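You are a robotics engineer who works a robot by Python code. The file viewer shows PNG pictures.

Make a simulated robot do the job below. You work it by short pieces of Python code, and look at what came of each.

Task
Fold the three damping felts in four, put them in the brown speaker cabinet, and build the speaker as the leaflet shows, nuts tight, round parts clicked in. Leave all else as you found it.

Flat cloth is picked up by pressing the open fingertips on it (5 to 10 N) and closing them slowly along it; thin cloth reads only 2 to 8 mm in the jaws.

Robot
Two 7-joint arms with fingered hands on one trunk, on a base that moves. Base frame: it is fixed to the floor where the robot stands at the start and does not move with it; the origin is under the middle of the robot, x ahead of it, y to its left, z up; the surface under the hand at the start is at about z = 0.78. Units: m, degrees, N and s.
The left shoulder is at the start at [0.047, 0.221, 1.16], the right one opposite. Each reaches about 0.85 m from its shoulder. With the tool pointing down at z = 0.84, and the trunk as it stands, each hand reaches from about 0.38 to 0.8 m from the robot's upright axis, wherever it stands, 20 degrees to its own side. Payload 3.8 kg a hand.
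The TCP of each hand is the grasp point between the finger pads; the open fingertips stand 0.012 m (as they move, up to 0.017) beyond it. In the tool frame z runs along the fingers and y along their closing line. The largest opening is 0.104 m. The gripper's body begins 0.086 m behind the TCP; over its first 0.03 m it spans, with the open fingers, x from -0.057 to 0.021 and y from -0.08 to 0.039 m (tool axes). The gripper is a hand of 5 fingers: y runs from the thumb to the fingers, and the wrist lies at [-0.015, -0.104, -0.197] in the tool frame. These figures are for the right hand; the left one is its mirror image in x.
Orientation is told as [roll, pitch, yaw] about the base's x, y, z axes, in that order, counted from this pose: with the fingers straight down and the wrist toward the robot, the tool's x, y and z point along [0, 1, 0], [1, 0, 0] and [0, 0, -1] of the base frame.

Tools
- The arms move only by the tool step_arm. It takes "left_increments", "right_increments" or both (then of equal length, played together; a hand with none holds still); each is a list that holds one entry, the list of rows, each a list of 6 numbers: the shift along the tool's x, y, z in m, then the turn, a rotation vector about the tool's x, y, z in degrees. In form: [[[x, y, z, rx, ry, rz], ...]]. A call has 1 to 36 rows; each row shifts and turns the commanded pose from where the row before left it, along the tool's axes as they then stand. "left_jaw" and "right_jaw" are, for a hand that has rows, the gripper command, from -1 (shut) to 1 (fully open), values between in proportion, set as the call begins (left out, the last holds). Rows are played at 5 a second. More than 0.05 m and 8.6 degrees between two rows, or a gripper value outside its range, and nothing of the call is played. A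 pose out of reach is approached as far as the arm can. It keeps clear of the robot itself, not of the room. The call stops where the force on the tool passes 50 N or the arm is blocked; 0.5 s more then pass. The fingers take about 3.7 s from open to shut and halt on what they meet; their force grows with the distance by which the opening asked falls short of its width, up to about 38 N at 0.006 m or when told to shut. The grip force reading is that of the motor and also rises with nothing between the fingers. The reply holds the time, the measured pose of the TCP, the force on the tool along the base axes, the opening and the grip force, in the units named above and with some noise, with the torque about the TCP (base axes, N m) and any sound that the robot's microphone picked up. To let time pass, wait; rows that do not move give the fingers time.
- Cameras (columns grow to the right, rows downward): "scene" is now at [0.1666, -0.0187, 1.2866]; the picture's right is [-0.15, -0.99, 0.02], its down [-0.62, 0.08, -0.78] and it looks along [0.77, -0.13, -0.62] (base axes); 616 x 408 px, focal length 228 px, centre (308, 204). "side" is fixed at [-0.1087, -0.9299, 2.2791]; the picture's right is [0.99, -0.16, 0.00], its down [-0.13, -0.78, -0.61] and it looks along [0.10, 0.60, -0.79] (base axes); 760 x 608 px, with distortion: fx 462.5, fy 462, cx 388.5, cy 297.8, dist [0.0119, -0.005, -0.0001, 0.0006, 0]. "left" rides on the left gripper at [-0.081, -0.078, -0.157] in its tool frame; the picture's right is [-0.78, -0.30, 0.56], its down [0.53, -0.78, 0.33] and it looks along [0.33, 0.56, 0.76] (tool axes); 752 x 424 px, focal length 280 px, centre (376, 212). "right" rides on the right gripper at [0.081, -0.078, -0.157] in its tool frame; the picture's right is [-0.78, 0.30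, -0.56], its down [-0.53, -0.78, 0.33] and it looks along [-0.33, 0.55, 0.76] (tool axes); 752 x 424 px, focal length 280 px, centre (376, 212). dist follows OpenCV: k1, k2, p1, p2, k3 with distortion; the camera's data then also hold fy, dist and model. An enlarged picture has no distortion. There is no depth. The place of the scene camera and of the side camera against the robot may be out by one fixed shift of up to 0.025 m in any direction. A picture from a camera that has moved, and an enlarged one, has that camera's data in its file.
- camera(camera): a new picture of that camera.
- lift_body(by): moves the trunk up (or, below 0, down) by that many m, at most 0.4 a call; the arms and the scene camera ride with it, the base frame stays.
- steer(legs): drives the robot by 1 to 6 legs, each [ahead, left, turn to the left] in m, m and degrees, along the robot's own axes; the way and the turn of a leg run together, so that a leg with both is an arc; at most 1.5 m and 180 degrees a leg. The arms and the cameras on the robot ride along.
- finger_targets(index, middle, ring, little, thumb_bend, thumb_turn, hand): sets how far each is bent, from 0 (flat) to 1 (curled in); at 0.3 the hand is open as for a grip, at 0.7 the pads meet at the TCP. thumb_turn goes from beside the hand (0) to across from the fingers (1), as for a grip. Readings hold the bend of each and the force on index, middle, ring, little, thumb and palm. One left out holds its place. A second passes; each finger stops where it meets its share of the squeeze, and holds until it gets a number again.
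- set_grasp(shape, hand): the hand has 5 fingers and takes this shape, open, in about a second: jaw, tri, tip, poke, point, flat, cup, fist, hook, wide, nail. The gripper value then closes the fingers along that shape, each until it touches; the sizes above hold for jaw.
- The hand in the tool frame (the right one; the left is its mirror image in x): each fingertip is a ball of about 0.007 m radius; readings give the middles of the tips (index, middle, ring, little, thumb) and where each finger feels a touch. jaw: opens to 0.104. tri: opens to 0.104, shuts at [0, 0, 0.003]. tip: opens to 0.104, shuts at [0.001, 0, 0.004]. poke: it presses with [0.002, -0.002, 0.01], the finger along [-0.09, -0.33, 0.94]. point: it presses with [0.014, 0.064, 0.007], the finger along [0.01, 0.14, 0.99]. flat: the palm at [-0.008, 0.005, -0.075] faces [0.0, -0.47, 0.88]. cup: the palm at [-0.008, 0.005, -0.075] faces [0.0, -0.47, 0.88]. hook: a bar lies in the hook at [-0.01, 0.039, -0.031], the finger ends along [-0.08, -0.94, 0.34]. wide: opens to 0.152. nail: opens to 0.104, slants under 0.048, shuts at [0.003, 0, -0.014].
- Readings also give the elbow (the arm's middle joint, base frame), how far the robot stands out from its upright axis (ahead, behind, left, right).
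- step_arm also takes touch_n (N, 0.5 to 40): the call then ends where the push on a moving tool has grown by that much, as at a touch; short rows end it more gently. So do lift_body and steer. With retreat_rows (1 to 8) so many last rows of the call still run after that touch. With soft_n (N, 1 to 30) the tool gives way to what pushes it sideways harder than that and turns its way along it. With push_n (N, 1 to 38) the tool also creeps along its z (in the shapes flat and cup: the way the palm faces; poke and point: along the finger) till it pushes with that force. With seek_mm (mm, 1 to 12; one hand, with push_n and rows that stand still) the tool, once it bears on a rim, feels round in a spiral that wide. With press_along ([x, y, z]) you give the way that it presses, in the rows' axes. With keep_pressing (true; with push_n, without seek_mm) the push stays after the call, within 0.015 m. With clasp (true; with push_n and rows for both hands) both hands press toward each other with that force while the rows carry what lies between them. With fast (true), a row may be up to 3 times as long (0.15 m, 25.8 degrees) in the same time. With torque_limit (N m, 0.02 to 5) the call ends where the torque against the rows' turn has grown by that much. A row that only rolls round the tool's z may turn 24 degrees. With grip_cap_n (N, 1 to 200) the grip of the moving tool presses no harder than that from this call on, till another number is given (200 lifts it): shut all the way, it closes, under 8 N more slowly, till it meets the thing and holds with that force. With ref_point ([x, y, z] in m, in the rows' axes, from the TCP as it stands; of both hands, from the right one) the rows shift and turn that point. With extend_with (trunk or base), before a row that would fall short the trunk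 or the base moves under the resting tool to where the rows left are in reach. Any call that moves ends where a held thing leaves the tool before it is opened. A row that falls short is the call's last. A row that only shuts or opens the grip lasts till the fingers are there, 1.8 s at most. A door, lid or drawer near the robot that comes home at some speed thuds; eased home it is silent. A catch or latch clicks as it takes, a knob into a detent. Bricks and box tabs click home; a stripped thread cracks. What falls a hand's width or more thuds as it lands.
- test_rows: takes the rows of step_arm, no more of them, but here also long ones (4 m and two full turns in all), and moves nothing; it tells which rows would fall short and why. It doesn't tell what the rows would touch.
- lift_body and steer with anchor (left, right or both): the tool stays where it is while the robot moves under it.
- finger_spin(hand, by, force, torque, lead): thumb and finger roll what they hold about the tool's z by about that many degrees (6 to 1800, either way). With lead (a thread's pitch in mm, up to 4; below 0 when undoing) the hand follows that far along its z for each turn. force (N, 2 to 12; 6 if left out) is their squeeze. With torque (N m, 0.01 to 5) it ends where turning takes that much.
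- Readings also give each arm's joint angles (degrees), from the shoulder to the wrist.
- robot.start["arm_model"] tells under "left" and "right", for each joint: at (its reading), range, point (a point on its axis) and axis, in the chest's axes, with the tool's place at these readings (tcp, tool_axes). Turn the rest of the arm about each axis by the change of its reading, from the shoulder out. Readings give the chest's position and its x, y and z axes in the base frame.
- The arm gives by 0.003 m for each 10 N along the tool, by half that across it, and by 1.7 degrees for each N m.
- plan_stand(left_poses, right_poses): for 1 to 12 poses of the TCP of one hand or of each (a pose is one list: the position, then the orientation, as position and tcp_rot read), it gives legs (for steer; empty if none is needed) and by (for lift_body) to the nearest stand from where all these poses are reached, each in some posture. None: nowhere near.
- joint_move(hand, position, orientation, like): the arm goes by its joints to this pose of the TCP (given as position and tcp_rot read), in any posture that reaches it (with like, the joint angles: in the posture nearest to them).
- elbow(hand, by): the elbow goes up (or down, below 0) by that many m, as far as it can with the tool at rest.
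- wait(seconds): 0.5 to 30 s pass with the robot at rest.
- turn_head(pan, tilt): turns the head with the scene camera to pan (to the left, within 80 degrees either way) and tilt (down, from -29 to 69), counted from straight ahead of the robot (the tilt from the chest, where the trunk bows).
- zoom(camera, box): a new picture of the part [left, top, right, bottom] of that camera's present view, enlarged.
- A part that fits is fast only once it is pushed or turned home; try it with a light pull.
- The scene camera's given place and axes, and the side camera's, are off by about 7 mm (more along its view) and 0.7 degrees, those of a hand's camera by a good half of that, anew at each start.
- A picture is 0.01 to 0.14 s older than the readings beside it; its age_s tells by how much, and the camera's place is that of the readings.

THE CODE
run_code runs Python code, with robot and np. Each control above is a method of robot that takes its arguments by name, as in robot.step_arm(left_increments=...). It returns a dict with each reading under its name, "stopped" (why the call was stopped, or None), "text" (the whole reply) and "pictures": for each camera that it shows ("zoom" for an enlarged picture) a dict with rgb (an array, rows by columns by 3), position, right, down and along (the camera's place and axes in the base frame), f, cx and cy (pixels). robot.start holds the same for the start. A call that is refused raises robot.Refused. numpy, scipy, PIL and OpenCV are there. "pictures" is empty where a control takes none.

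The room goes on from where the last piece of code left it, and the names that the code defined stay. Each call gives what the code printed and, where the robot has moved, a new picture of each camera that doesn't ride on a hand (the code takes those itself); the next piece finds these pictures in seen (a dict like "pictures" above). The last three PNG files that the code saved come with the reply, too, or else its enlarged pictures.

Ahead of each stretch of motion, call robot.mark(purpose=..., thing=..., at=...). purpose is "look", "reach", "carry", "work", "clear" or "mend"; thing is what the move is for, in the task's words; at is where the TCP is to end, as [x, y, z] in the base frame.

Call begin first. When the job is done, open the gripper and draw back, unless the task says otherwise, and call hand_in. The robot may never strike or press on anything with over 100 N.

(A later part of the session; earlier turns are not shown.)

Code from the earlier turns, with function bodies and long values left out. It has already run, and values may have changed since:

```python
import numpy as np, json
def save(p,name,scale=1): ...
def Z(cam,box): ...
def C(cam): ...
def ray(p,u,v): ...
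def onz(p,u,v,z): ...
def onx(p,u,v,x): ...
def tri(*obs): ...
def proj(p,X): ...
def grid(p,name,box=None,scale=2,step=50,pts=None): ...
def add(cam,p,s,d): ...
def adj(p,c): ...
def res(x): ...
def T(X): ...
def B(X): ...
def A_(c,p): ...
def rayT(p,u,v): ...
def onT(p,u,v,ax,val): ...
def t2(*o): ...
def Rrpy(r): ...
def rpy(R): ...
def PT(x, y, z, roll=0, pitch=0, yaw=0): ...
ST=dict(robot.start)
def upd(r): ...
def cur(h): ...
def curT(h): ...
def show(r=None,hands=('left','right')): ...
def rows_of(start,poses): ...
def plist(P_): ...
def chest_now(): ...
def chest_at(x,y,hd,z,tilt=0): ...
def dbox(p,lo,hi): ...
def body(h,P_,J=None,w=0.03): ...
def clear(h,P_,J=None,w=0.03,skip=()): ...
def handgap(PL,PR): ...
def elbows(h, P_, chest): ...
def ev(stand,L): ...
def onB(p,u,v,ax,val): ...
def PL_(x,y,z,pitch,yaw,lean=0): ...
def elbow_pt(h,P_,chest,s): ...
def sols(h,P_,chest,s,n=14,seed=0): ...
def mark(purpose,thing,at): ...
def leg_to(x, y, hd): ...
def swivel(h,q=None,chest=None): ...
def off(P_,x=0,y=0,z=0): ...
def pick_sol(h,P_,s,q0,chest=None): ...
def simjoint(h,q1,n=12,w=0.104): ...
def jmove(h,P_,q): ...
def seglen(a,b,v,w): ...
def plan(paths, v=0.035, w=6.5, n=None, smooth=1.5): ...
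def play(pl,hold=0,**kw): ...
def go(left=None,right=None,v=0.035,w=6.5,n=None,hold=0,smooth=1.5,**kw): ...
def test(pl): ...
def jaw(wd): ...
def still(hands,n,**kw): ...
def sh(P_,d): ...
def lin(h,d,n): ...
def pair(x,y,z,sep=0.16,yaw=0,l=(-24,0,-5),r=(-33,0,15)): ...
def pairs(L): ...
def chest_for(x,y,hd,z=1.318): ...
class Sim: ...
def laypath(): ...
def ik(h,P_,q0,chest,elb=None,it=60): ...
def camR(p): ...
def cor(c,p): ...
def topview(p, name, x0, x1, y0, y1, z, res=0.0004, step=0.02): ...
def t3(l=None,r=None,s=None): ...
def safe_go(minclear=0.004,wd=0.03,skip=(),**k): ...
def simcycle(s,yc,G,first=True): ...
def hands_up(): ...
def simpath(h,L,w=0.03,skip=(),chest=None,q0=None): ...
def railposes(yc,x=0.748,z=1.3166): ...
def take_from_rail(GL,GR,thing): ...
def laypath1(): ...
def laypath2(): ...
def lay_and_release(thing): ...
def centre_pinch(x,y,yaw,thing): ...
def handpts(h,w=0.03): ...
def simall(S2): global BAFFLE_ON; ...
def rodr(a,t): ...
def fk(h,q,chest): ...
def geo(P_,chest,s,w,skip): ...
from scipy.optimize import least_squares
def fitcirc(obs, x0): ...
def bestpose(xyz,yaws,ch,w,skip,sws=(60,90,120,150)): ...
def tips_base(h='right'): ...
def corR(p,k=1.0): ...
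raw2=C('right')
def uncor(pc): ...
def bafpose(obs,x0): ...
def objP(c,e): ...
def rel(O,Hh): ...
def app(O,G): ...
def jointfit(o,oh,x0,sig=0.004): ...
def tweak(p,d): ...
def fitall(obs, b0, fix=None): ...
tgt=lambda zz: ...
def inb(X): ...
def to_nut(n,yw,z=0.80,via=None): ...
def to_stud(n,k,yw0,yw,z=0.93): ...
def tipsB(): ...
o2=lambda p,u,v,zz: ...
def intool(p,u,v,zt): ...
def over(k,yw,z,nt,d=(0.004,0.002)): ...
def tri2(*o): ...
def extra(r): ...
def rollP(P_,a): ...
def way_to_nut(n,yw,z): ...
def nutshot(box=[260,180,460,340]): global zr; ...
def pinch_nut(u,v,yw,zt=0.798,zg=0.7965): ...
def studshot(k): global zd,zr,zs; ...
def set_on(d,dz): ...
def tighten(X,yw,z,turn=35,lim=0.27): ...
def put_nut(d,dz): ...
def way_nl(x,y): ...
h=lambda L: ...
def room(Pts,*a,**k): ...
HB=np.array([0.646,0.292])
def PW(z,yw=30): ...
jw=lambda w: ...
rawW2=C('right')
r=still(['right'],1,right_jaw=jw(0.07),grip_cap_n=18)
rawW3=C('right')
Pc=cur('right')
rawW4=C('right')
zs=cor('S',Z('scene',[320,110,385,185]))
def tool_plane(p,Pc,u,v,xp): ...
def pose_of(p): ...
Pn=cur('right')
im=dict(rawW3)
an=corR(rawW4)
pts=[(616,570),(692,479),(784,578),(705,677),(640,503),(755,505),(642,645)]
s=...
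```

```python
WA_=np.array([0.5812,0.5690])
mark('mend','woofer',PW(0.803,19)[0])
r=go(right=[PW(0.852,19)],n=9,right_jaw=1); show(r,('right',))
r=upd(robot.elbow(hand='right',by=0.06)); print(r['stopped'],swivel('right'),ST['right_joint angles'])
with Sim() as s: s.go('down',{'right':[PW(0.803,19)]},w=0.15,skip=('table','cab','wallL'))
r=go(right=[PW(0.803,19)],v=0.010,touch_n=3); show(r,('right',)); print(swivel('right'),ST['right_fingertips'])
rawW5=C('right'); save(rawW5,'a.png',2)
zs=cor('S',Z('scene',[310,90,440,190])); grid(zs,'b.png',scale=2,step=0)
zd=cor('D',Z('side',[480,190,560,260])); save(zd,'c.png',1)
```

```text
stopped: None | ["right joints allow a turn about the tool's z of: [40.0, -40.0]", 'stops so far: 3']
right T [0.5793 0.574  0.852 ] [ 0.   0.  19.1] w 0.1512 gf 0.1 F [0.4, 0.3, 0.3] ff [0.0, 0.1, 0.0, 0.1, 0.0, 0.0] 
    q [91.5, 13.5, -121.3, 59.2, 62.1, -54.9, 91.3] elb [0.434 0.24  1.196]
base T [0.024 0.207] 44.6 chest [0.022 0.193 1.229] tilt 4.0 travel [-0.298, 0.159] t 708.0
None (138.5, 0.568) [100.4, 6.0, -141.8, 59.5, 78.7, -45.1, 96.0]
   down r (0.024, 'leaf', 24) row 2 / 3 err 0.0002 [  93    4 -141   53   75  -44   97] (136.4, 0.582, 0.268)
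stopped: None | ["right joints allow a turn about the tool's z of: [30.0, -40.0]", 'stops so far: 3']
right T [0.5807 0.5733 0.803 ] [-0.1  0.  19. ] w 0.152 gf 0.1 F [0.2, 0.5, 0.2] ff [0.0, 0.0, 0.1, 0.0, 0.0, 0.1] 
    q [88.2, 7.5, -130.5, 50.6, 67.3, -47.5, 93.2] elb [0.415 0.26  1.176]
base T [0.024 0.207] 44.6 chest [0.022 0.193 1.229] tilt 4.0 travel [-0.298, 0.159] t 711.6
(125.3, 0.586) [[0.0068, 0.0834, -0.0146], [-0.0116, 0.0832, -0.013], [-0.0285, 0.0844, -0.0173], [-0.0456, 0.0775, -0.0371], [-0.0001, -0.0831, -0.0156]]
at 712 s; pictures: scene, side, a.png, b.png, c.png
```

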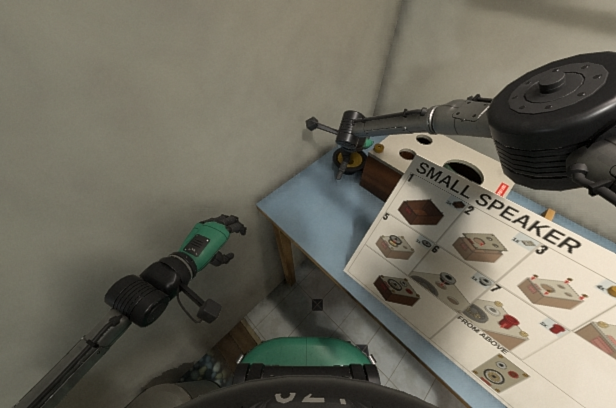

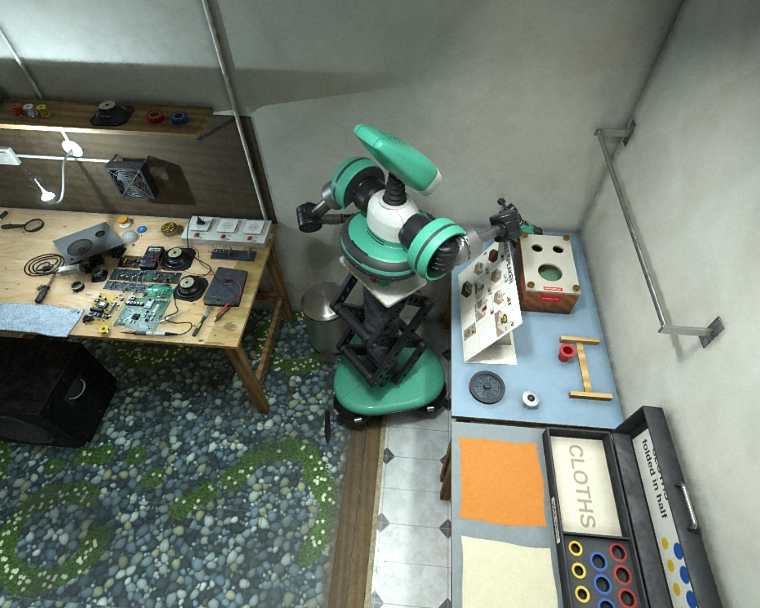

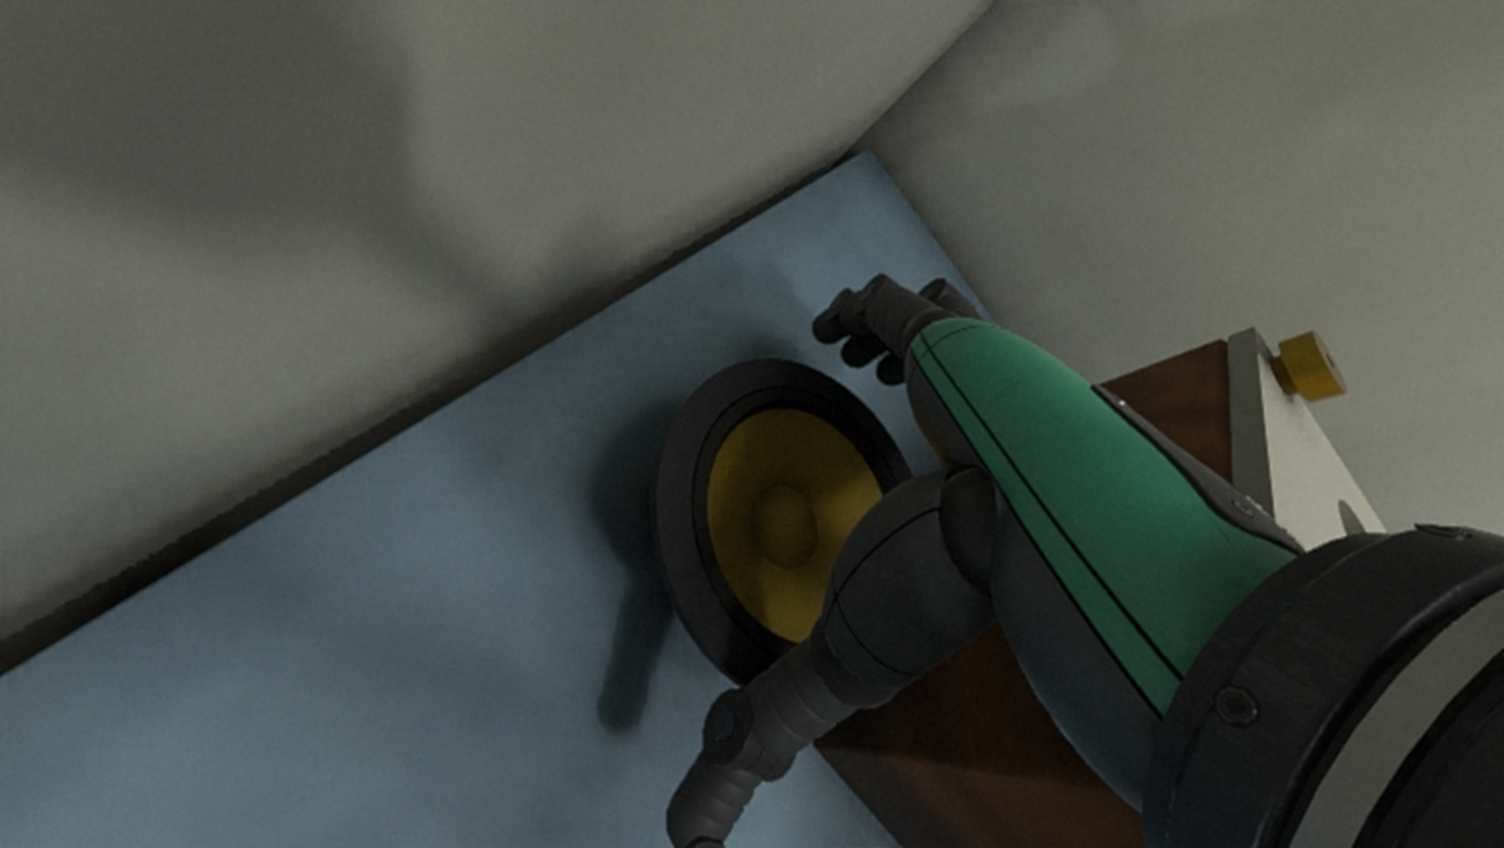

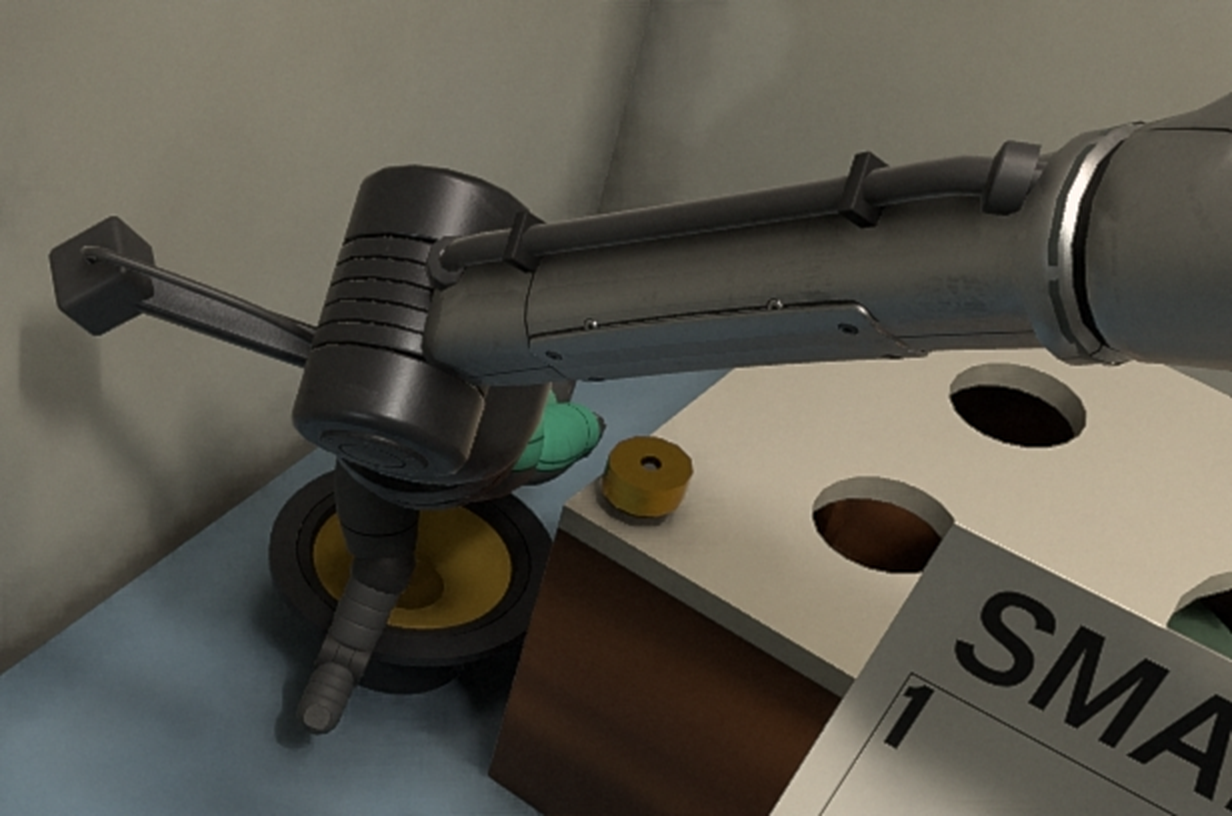

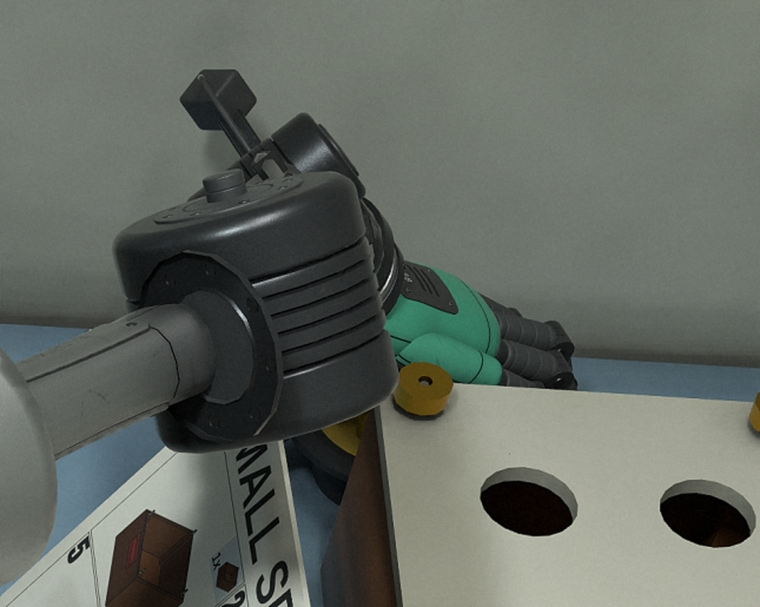

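```python
r=still(['right'],2,right_jaw=-1,grip_cap_n=18); show(r,('right',)); print(ST['right_fingertips'],r.get('right_touch'),ST['right_bend'])
rawW6=C('right'); im=dict(rawW6); im['rgb']=np.clip((rawW6['rgb']/255.)**0.7*255,0,255).astype(np.uint8); save(im,'a.png',2)
zs=cor('S',Z('scene',[320,125,385,190])); im=dict(zs); im['rgb']=np.clip((zs['rgb']/255.)**0.7*255,0,255).astype(np.uint8); save(im,'b.png',1)
```

```text
stopped: None | ["right joints allow a turn about the tool's z of: [30.0, -40.0]", 'stops so far: 3']
right T [0.5805 0.5736 0.8069] [ 0.1  0.4 19. ] w 0.1227 gf 17.7 F [2.1, 0.2, 8.6] ff [10.3, 5.6, 0.0, 0.0, 14.4, 0.0] 
    q [88.6, 7.7, -130.2, 50.8, 67.9, -47.6, 92.6] elb [0.415 0.259 1.178]
base T [0.024 0.207] 44.6 chest [0.021 0.193 1.229] tilt 3.9 travel [-0.298, 0.159] t 715.1
[[0.0056, 0.0601, 0.001], [-0.0113, 0.0451, 0.0031], [-0.0265, 0.0489, 0.0003], [-0.0426, 0.0488, -0.0154], [0.0008, -0.0794, -0.0105]] [[0.0071, 0.0502, -0.0232], [-0.0098, 0.0505, -0.0191], None, None, [0.0015, -0.0561, -0.019]] [0.31, 0.42, 0.39, 0.39, 0.0, 1.0]
at 715 s; pictures: scene, side, a.png, b.png
```

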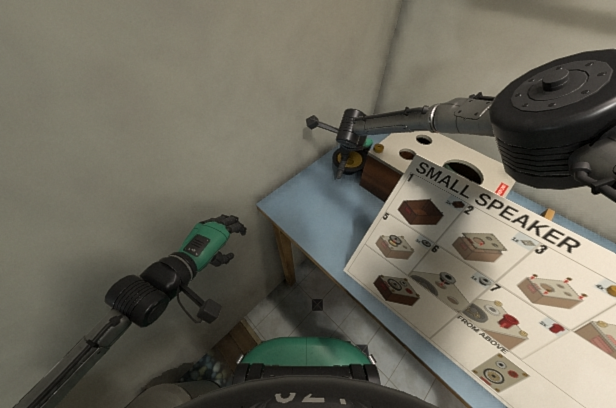

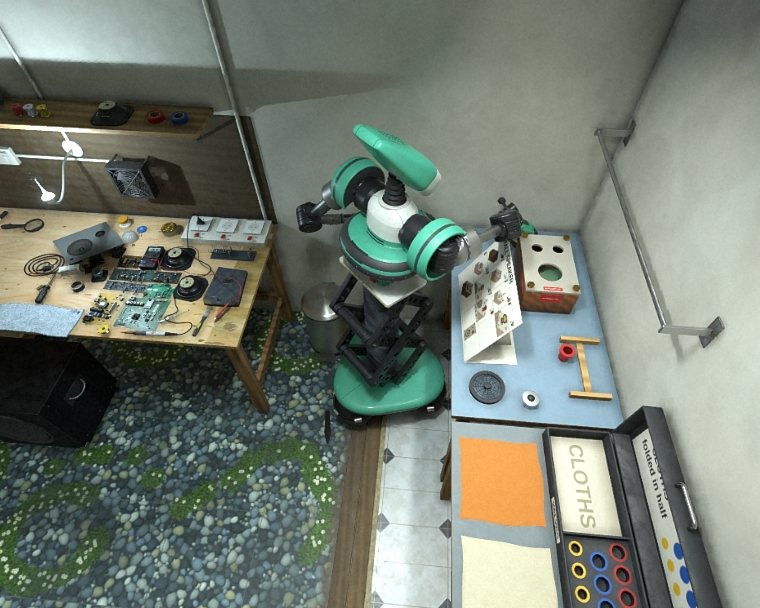

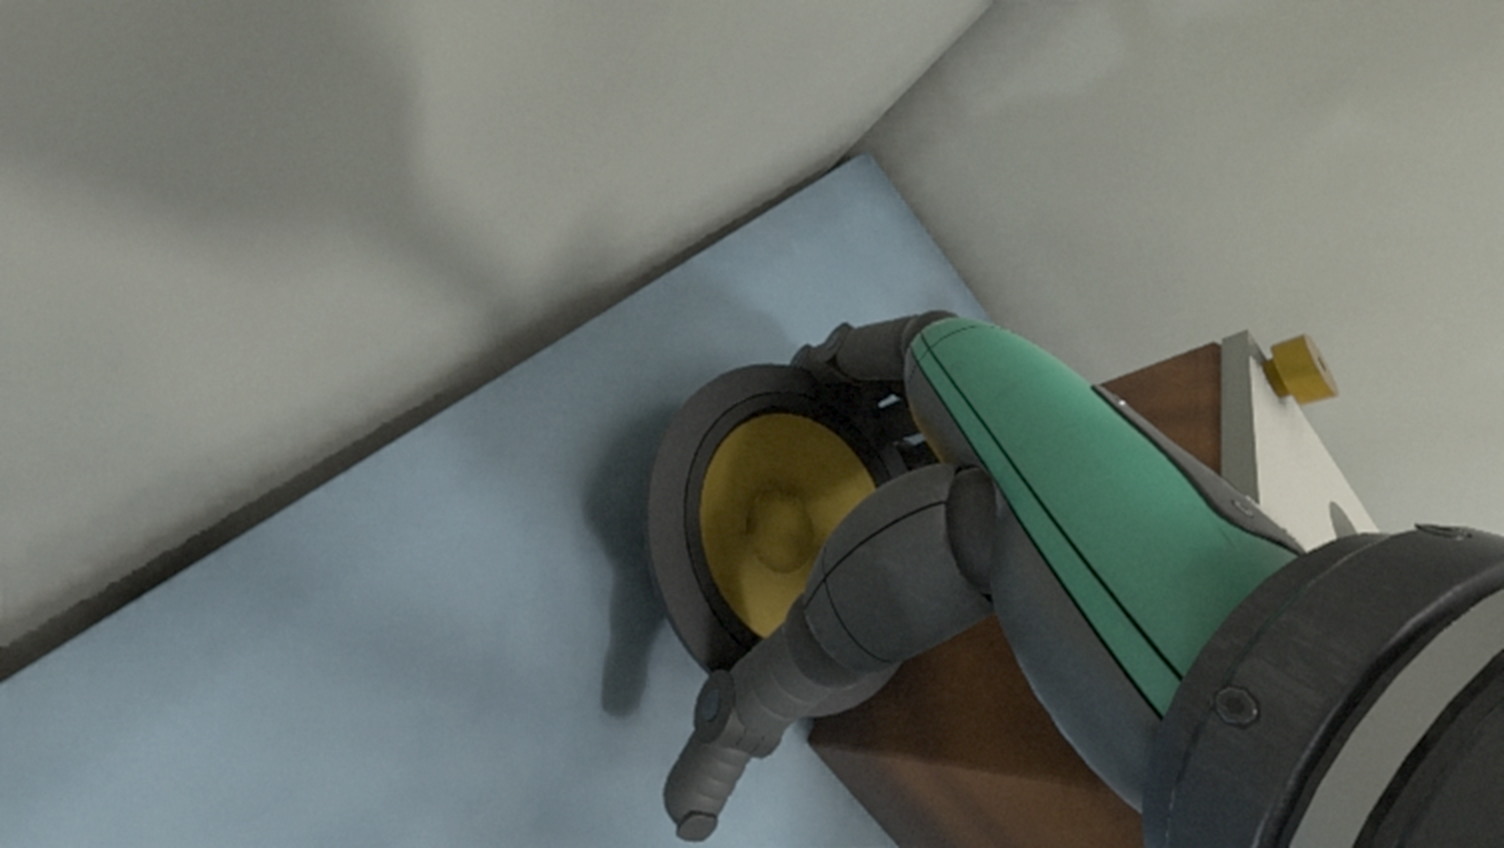

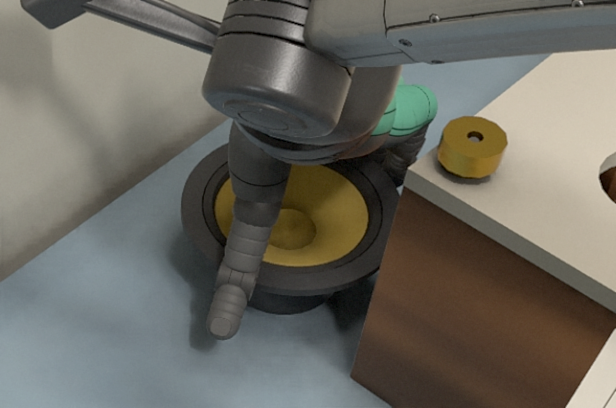

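```python
Pn=cur('right'); an=corR(rawW6)
def gam(p,g=0.55):
    im=dict(p); im['rgb']=np.clip((p['rgb']/255.)**g*255,0,255).astype(np.uint8); return im
from PIL import Image
def crop(p,box,s): 
    return np.array(Image.fromarray(gam(p)['rgb'][box[1]:box[3],box[0]:box[2]]).resize(((box[2]-box[0])*s,(box[3]-box[1])*s),Image.BICUBIC))
box=[380,125,490,245]
Image.fromarray(np.hstack([crop(rawW5,box,6),crop(rawW2,box,6)])).save('a.png')
for nm,L in {'wide .152':[('idx tip',828,328,0.0068),('idx DIP',846,299,0.0138),('idx PIP',876,285,0.0148),('mid tip',858,351,-0.0116),('mid PIP',935,291,-0.003),('th tip',695,820,0),('th IP',726,720,0.009)],
             'wide .126':[('idx tip',803,361,0.0064),('idx DIP',818,333,0.0134),('idx PIP',850,317,0.0144)],
             'now':[('idx PIP',838,338,0.0144),('th tip',692,800,0),('th IP',712,704,0.009)]}.items():
    print(nm,[(n,tool_plane(an,Pn,u,v,xp)) for n,u,v,xp in L])
```

```text
wide .152 [('idx tip', array([ 0.0068,  0.0796, -0.0163])), ('idx DIP', array([ 0.0138,  0.076 , -0.0351])), ('idx PIP', array([ 0.0148,  0.0685, -0.0528])), ('mid tip', array([-0.0116,  0.0837, -0.0133])), ('mid PIP', array([-0.003 ,  0.0758, -0.061 ])), ('th tip', array([ 0.    , -0.0843, -0.0161])), ('th IP', array([ 0.009 , -0.0644, -0.0314]))]
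wide .126 [('idx tip', array([ 0.0064,  0.0687, -0.0043])), ('idx DIP', array([ 0.0134,  0.0671, -0.0222])), ('idx PIP', array([ 0.0144,  0.0607, -0.0422]))]
now [('idx PIP', array([ 0.0144,  0.0528, -0.0387])), ('th tip', array([ 0.    , -0.0809, -0.012 ])), ('th IP', array([ 0.009 , -0.0613, -0.023 ]))]
at 715 s; pictures: a.png
```

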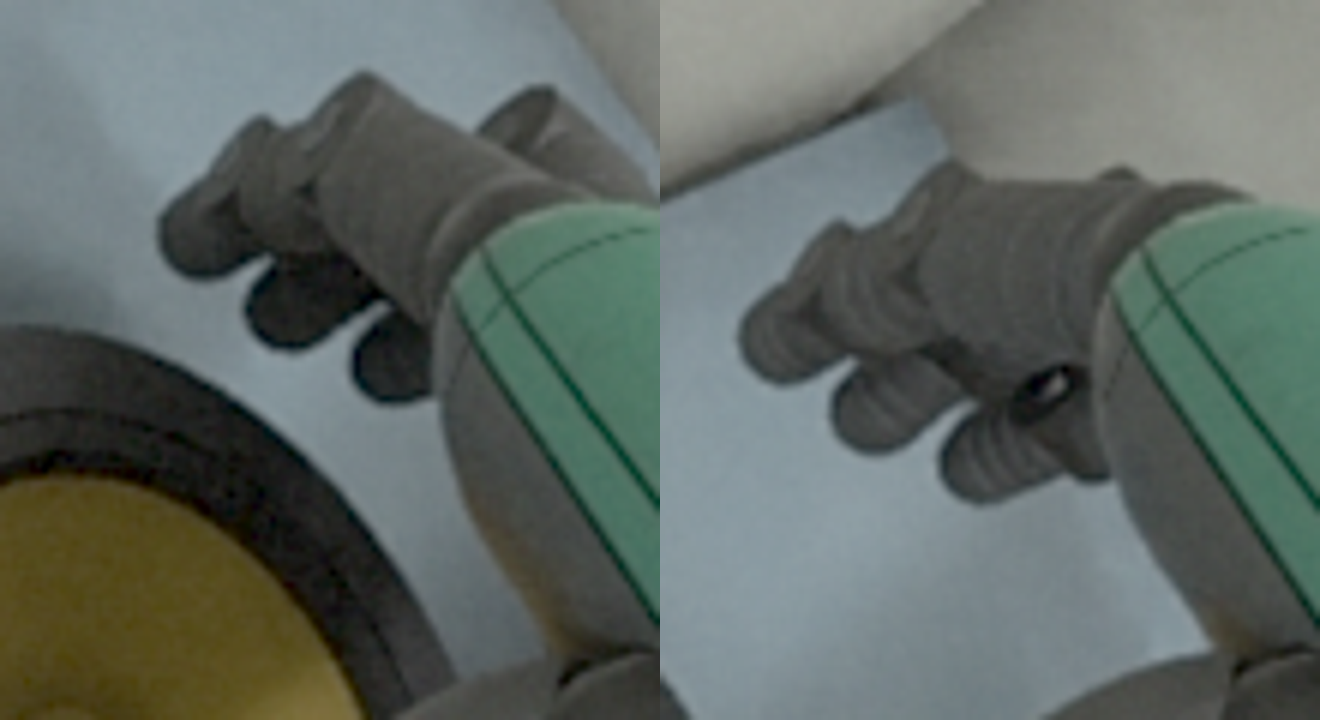

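```python
r=still(['right'],2,right_jaw=jw(0.141),grip_cap_n=12); show(r,('right',)); print(ST['right_fingertips'],ST['right_bend'])
rawW7=C('right'); an=corR(rawW7); save(gam(rawW7,0.7),'a.png',2)
topview(gam(an,0.7),'b.png',0.51,0.66,0.50,0.64,0.828,res=0.0002)
```

```text
stopped: None | ["right joints allow a turn about the tool's z of: [30.0, -40.0]", 'stops so far: 3']
right T [0.5804 0.5743 0.8068] [ 0.2  0.5 19. ] w 0.1463 gf 0.2 F [0.1, 0.4, 0.2] ff [0.0, 0.0, 0.1, 0.1, 0.2, 0.0] 
    q [88.6, 7.8, -130.0, 50.8, 68.0, -47.6, 92.4] elb [0.416 0.259 1.178]
base T [0.024 0.207] 44.6 chest [0.022 0.193 1.229] tilt 4.0 travel [-0.298, 0.159] t 721.4
[[0.0072, 0.0777, -0.0098], [-0.011, 0.0777, -0.008], [-0.0279, 0.078, -0.0124], [-0.0439, 0.0744, -0.0328], [0.0, -0.0835, -0.0151]] [0.19, 0.2, 0.17, 0.06, 0.0, 1.0]
at 721 s; pictures: scene, side, a.png, b.png
```

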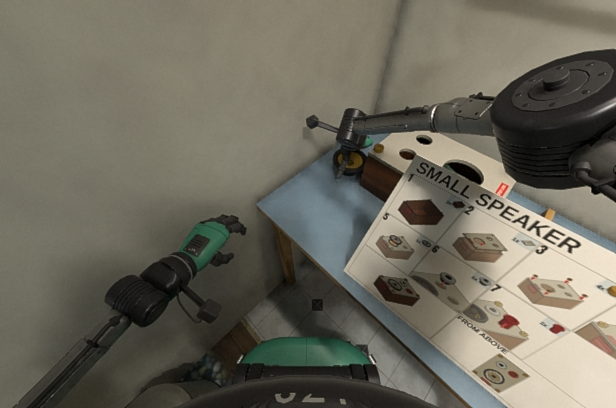

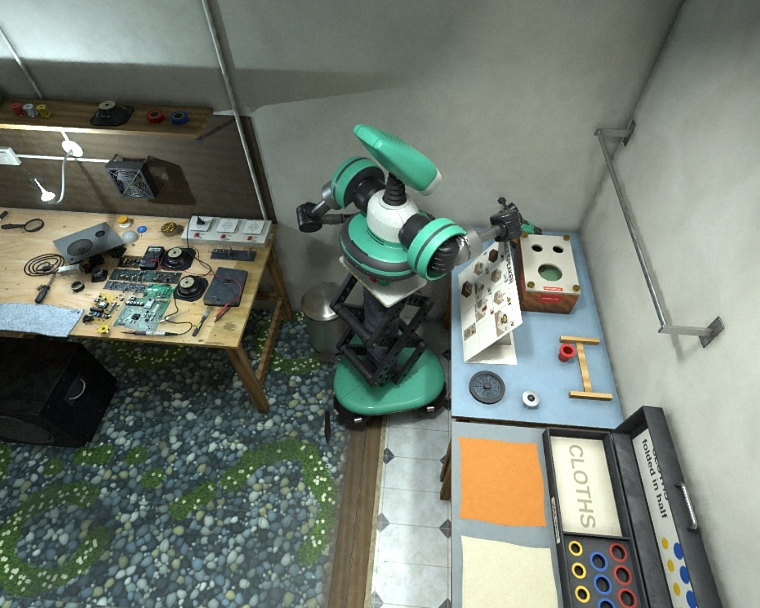

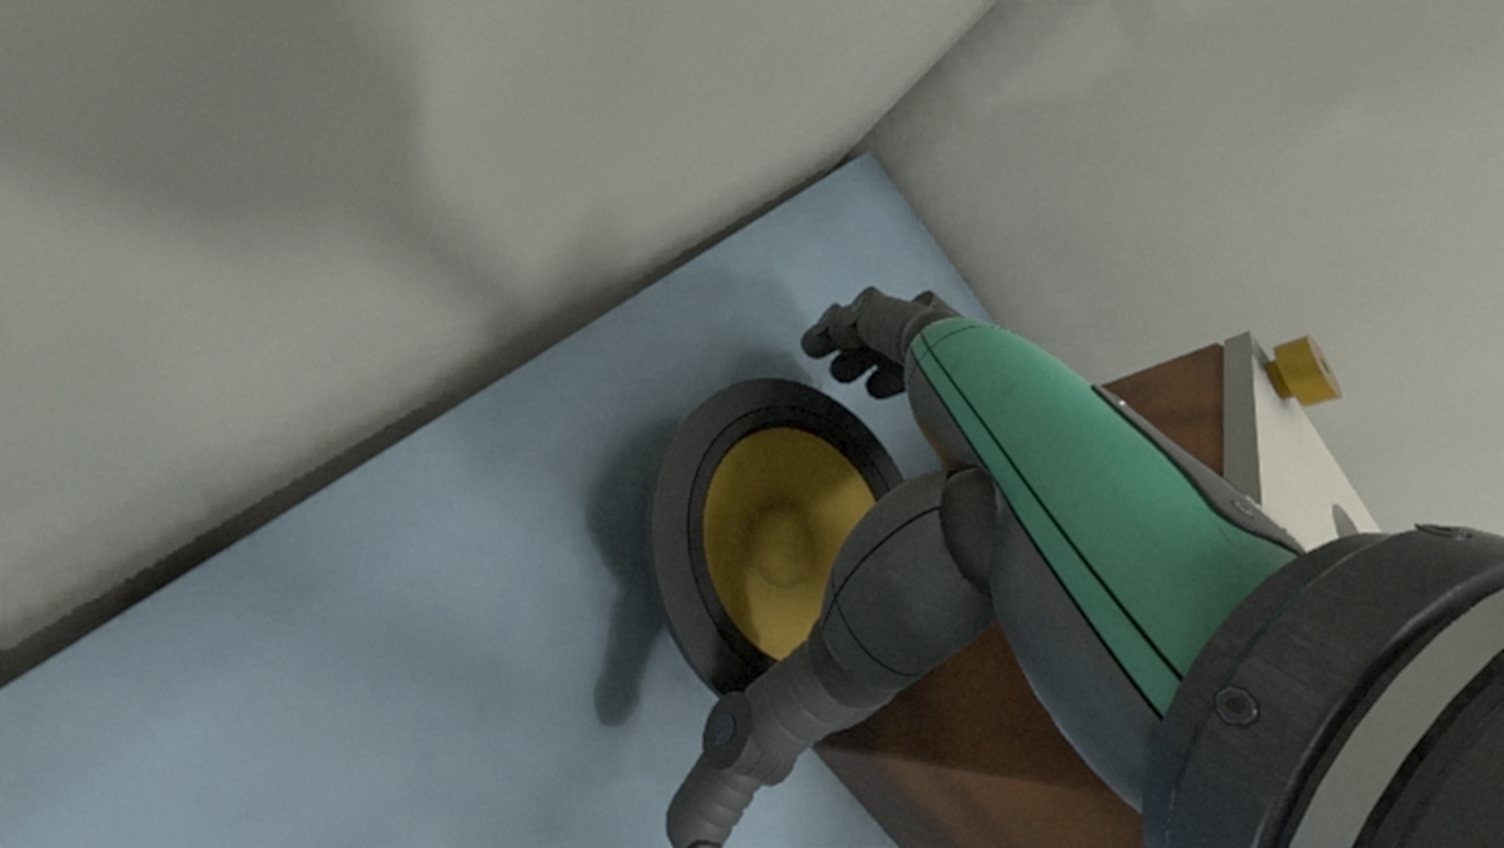

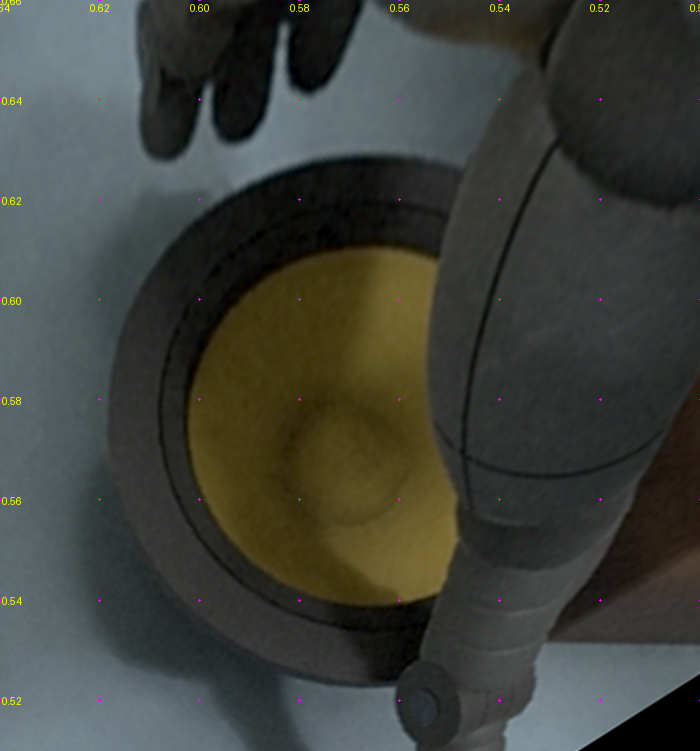

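```python
Pg=off(PT(0.5758,0.5655,0.8255,0,6.5,19),0.003,-0.016,0.011)
print(T(Pg[0]),[T(off(Pg,*t)[0]).round(4) for t in [(0.007,0.0777,-0.0098),(-0.011,0.0777,-0.008),(0,-0.04,0.003)]])
with Sim() as s: s.go('shift',{'right':[Pg]},w=0.14,skip=('table',))
r=go(right=[Pg],v=0.006,w=2,touch_n=2.5); show(r,('right',)); print(swivel('right'))
r=upd(robot.finger_targets(thumb_bend=0.62,hand='right')); show(r,('right',)); print(ST['right_fingertips'],r.get('right_touch'),ST['right_bend'])
rawW8=C('right'); save(gam(rawW8,0.7),'a.png',2)
zs=cor('S',Z('scene',[320,125,385,190])); save(gam(zs,0.7),'b.png',1)
```

```text
[0.5586 0.5628 0.8164] [array([0.6304, 0.5949, 0.8173]), array([0.636 , 0.5778, 0.8155]), array([0.5207, 0.5497, 0.8179])]
   shift r (0.015, 'wallL', 19) row 0 / 3 err 0.0002 [  91   12 -125   58   71  -52   89] (120.0, 0.571, 0.251)
stopped: None | ["right joints allow a turn about the tool's z of: [30.0, -40.0]", 'stops so far: 3']
right T [0.558  0.5619 0.8121] [-0.6  6.2 19. ] w 0.1417 gf 0.1 F [0.7, 0.3, 0.7] ff [0.4, 0.0, 0.0, 0.1, 0.1, 0.0] 
    q [86.9, 12.5, -120.1, 55.7, 66.6, -53.9, 86.9] elb [0.429 0.241 1.175]
base T [0.024 0.207] 44.6 chest [0.021 0.193 1.23 ] tilt 3.9 travel [-0.298, 0.159] t 723.4
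(114.5, 0.576)
stopped: None | ['stops so far: 3']
right T [0.5575 0.5618 0.8117] [-0.6  6.1 19. ] w 0.1075 gf 2.9 F [-1.0, 0.1, 0.5] ff [2.5, 0.1, 0.1, 0.0, 3.5, 0.0] 
    q [86.9, 12.5, -120.2, 55.8, 66.4, -53.9, 87.1] elb [0.429 0.241 1.175]
base T [0.024 0.207] 44.6 chest [0.021 0.193 1.23 ] tilt 3.9 travel [-0.298, 0.159] t 724.9
[[0.005, 0.0781, -0.0106], [-0.011, 0.0777, -0.008], [-0.0279, 0.078, -0.0124], [-0.0439, 0.0744, -0.0328], [-0.0155, -0.0423, 0.0032]] [[0.0059, 0.0685, -0.0229], None, None, None, [-0.012, -0.0353, -0.0119]] [0.18, 0.2, 0.17, 0.06, 0.07, 1.0]
at 725 s; pictures: scene, side, a.png, b.png
```

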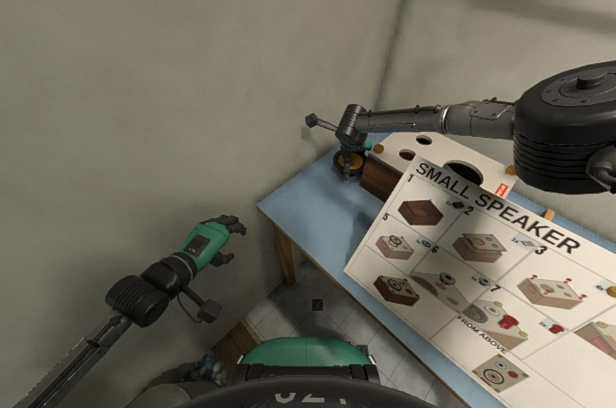

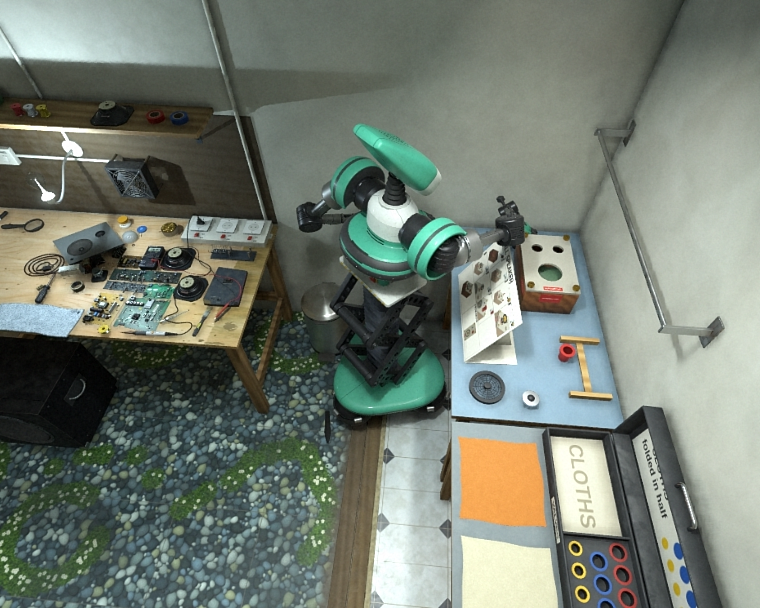

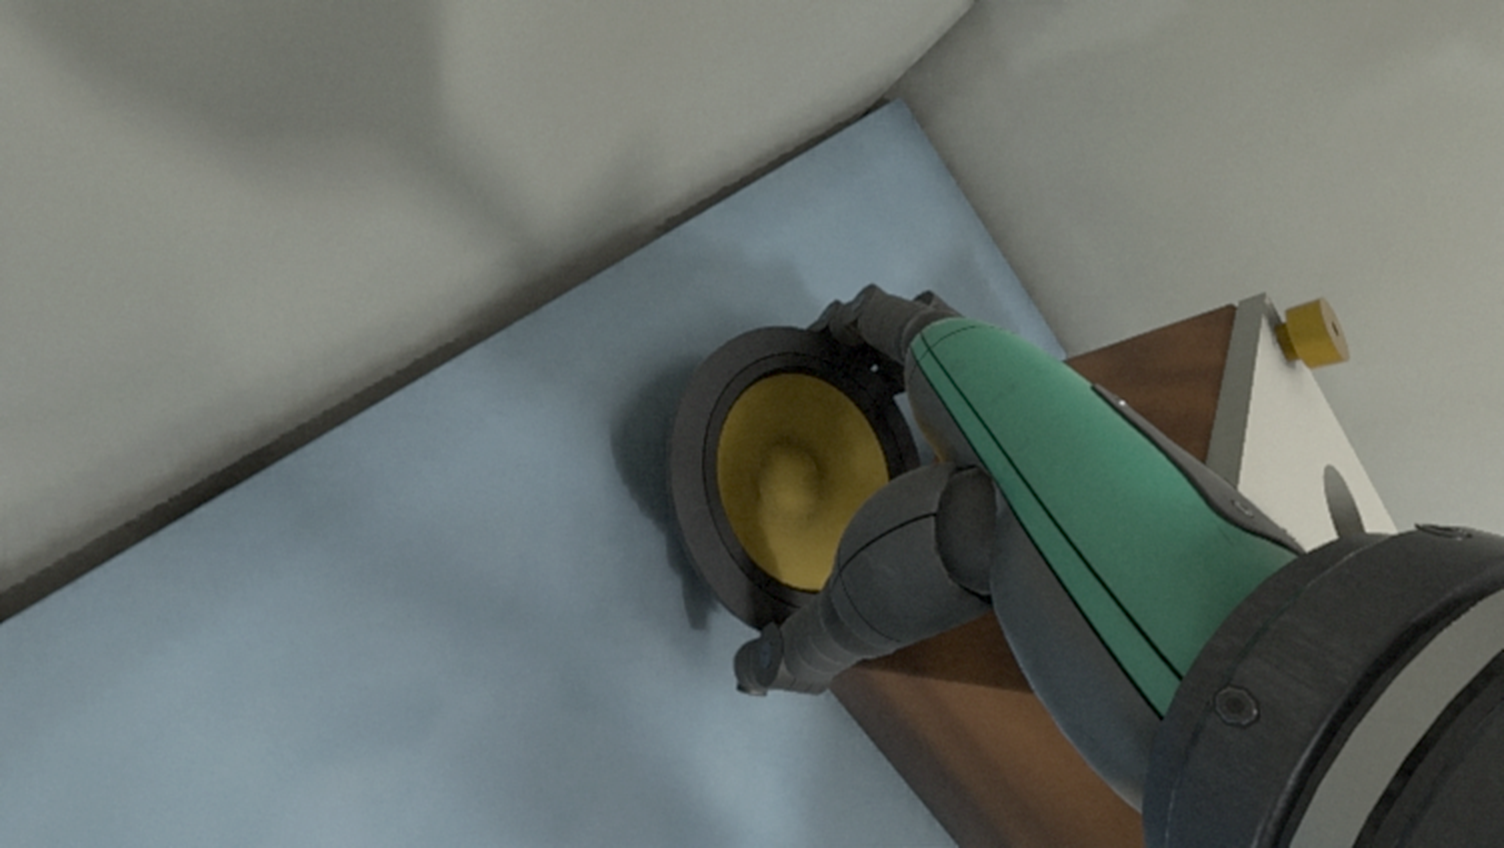

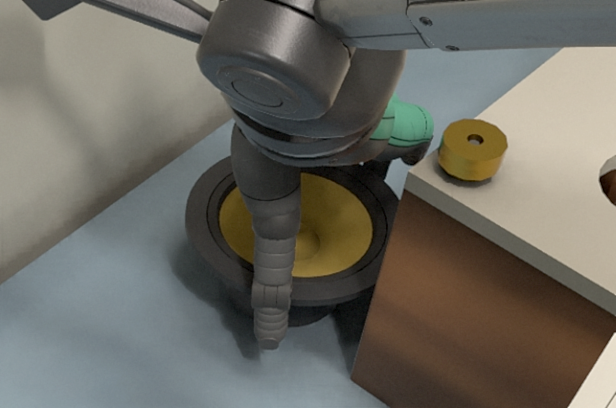

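```python
r=robot.wait(seconds=0.6)
upd(r)
print(r['text'])
import inspect
p=robot.camera(camera='right')['pictures']['right']
save(p,'r.png') if False else None
from PIL import Image
Image.fromarray(p['rgb']).resize((1504,848),Image.LANCZOS).save('r.png')
```

```text
t: 725.5
left_position: [0.3027, 0.5241, 0.8127]
left_tcp_rot: [0.2, -24.1, 8.6]
left_wrist_force: [-0.1, 0.3, -0.1]
left_mean force: [-0.14, 0.4, -0.31]
left_wrist_torque: [-0.04, -0.03, -0.03]
left_width: 0.046
left_gripper_force: 0.1
left_shape: jaw
left_bend: [0.53, 0.52, 0.53, 0.53, 0.52, 1.0]
left_finger forces: [0.0, 0.0, 0.1, 0.1, 0.0, 0.0]
left_fingertips: [[-0.0056, 0.0294, 0.0035], [0.0107, 0.0296, 0.0037], [0.028, 0.0294, 0.0], [0.0421, 0.0325, -0.0123], [-0.0007, -0.0317, 0.0032]]
left_joint angles: [-31.2, 34.2, -8.4, 126.6, 13.5, -22.8, 9.9]
left_elbow: [-0.1989, 0.479, 1.0079]
right_position: [0.6758, 0.4121, 0.8119]
right_tcp_rot: [-0.6, 6.0, 5.2]
right_wrist_force: [-1.0, -0.2, 0.2]
right_mean force: [-1.02, -0.12, 0.27]
right_wrist_torque: [-0.03, -0.01, 0.0]
right_width: 0.1075
right_gripper_force: 2.8
right_shape: fingers
right_bend: [0.18, 0.2, 0.17, 0.06, 0.07, 1.0]
right_finger forces: [2.1, 0.0, 0.0, 0.0, 3.3, 0.0]
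right_fingertips: [[0.0053, 0.0762, -0.0098], [-0.011, 0.0777, -0.008], [-0.0279, 0.078, -0.0124], [-0.0439, 0.0744, -0.0328], [-0.0149, -0.0432, 0.0032]]
right_touch: [[0.0061, 0.0693, -0.022], -, -, -, [-0.0126, -0.0365, -0.012]]
right_joint angles: [87.0, 12.5, -120.2, 55.9, 66.4, -53.8, 87.2]
right_elbow: [0.4741, 0.1318, 1.175]
trunk travel left (down, up): [-0.298, 0.159]
robot x, y, heading: [0.0726, 0.195, 30.8]
stands out: [0.72, 0.35, 0.45, 0.35]
chest position: [0.0666, 0.1822, 1.2297]
chest axes: [[0.8588, 0.5078, -0.0682], [-0.5085, 0.861, 0.0076], [0.0626, 0.0281, 0.9976]]
head pan, tilt: [-0.1, 50.0]
stops so far: 3
at 725 s; pictures: scene, side, r.png
```

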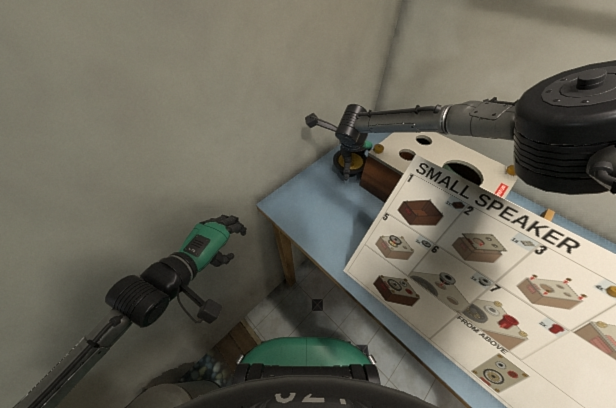

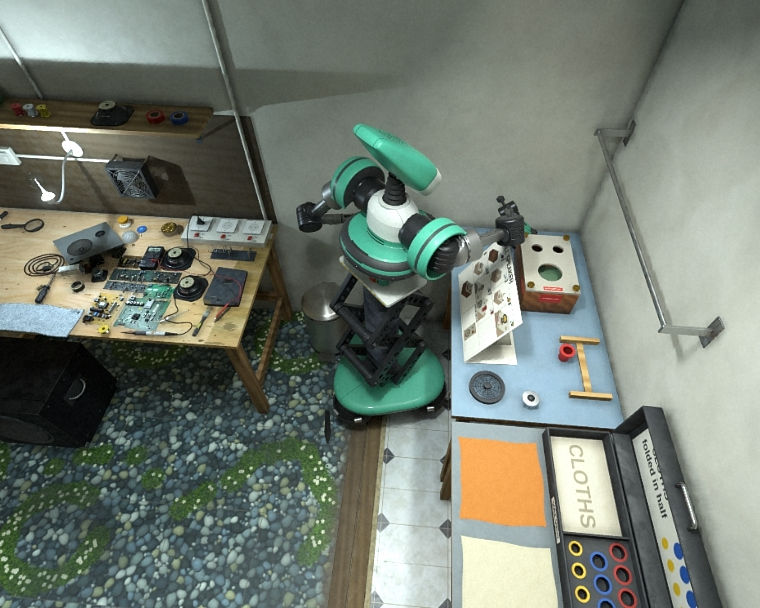

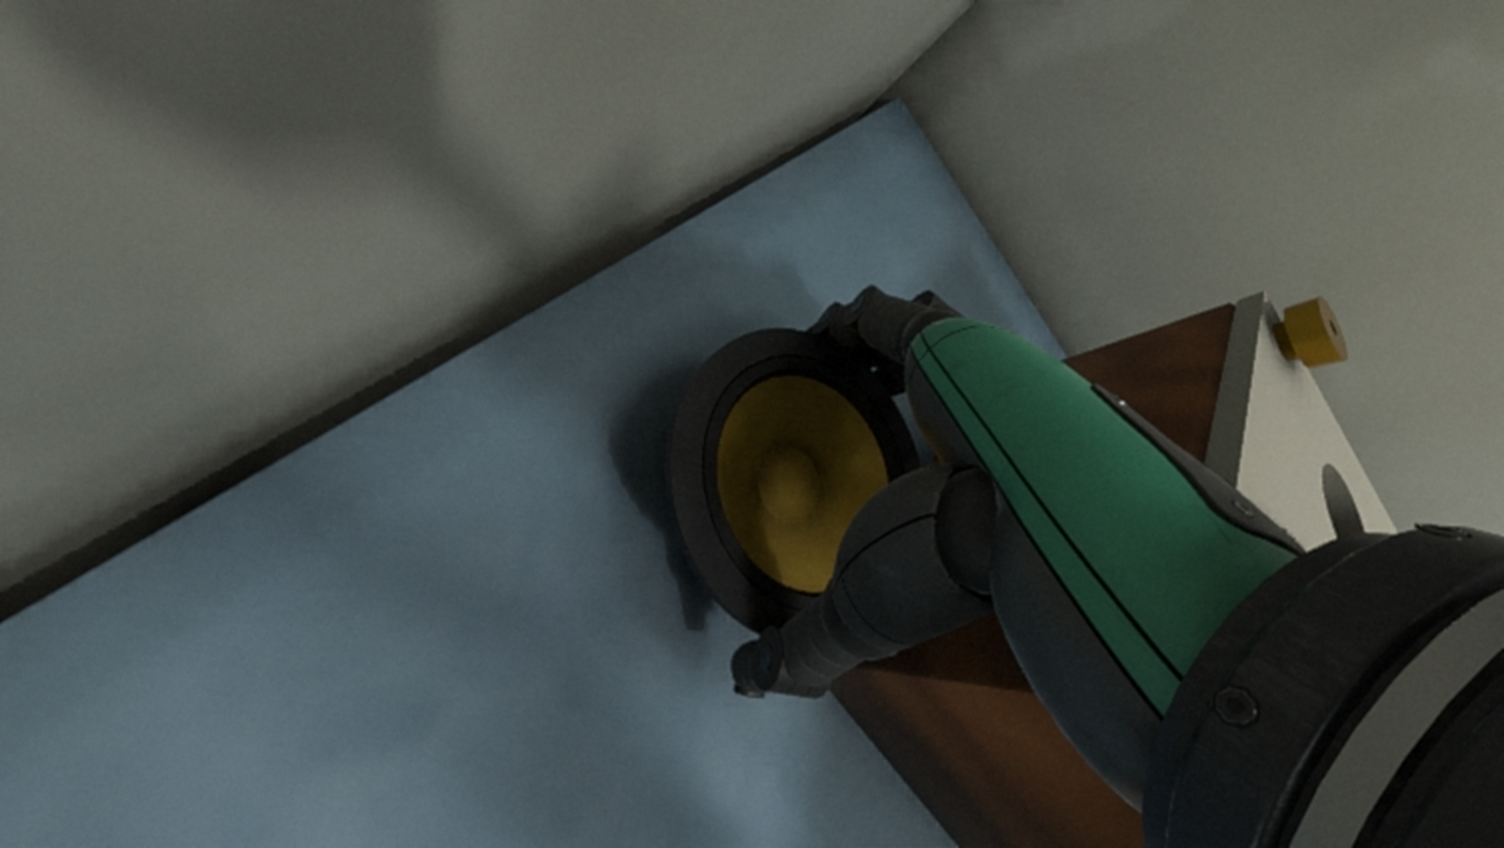

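```python
mark('reach','woofer',cur('right')[0])
r=robot.finger_targets(middle=0.5,ring=0.5,thumb_bend=0.62,hand='right');upd(r)
def fs(r):
    for k in('right_position','right_tcp_rot','right_wrist_force','right_width','right_gripper_force','right_bend','right_finger forces','right_fingertips','right_touch'):
        print([l for l in r['text'].split('\n') if l.startswith(k+':')][:1])
    print('stopped',r['stopped']);extra(r)
fs(r)
p=robot.camera(camera='right')['pictures']['right']
Image.fromarray(p['rgb']).resize((1504,848),Image.LANCZOS).save('r.png')
```

```text
['right_position: [0.6764, 0.4121, 0.8121]']
['right_tcp_rot: [-0.6, 6.2, 5.2]']
['right_wrist_force: [1.3, 0.5, 1.0]']
['right_width: 0.1155']
['right_gripper_force: 2.3']
['right_bend: [0.2, 0.31, 0.31, 0.06, 0.32, 1.0]']
['right_finger forces: [0.0, 1.7, 1.4, 0.0, 1.5, 0.0]']
['right_fingertips: [[0.0058, 0.0757, -0.0077], [-0.0126, 0.0579, -0.0013], [-0.0301, 0.0591, -0.0031], [-0.0439, 0.0744, -0.0328], [-0.0234, -0.0508, -0.001]]']
['right_touch: [-, [-0.0116, 0.0619, -0.0179], [-0.0287, 0.0567, -0.02], -, [-0.0207, -0.0446, -0.0103]]']
stopped None
['stops so far: 3']
at 727 s; pictures: scene, side, r.png
```

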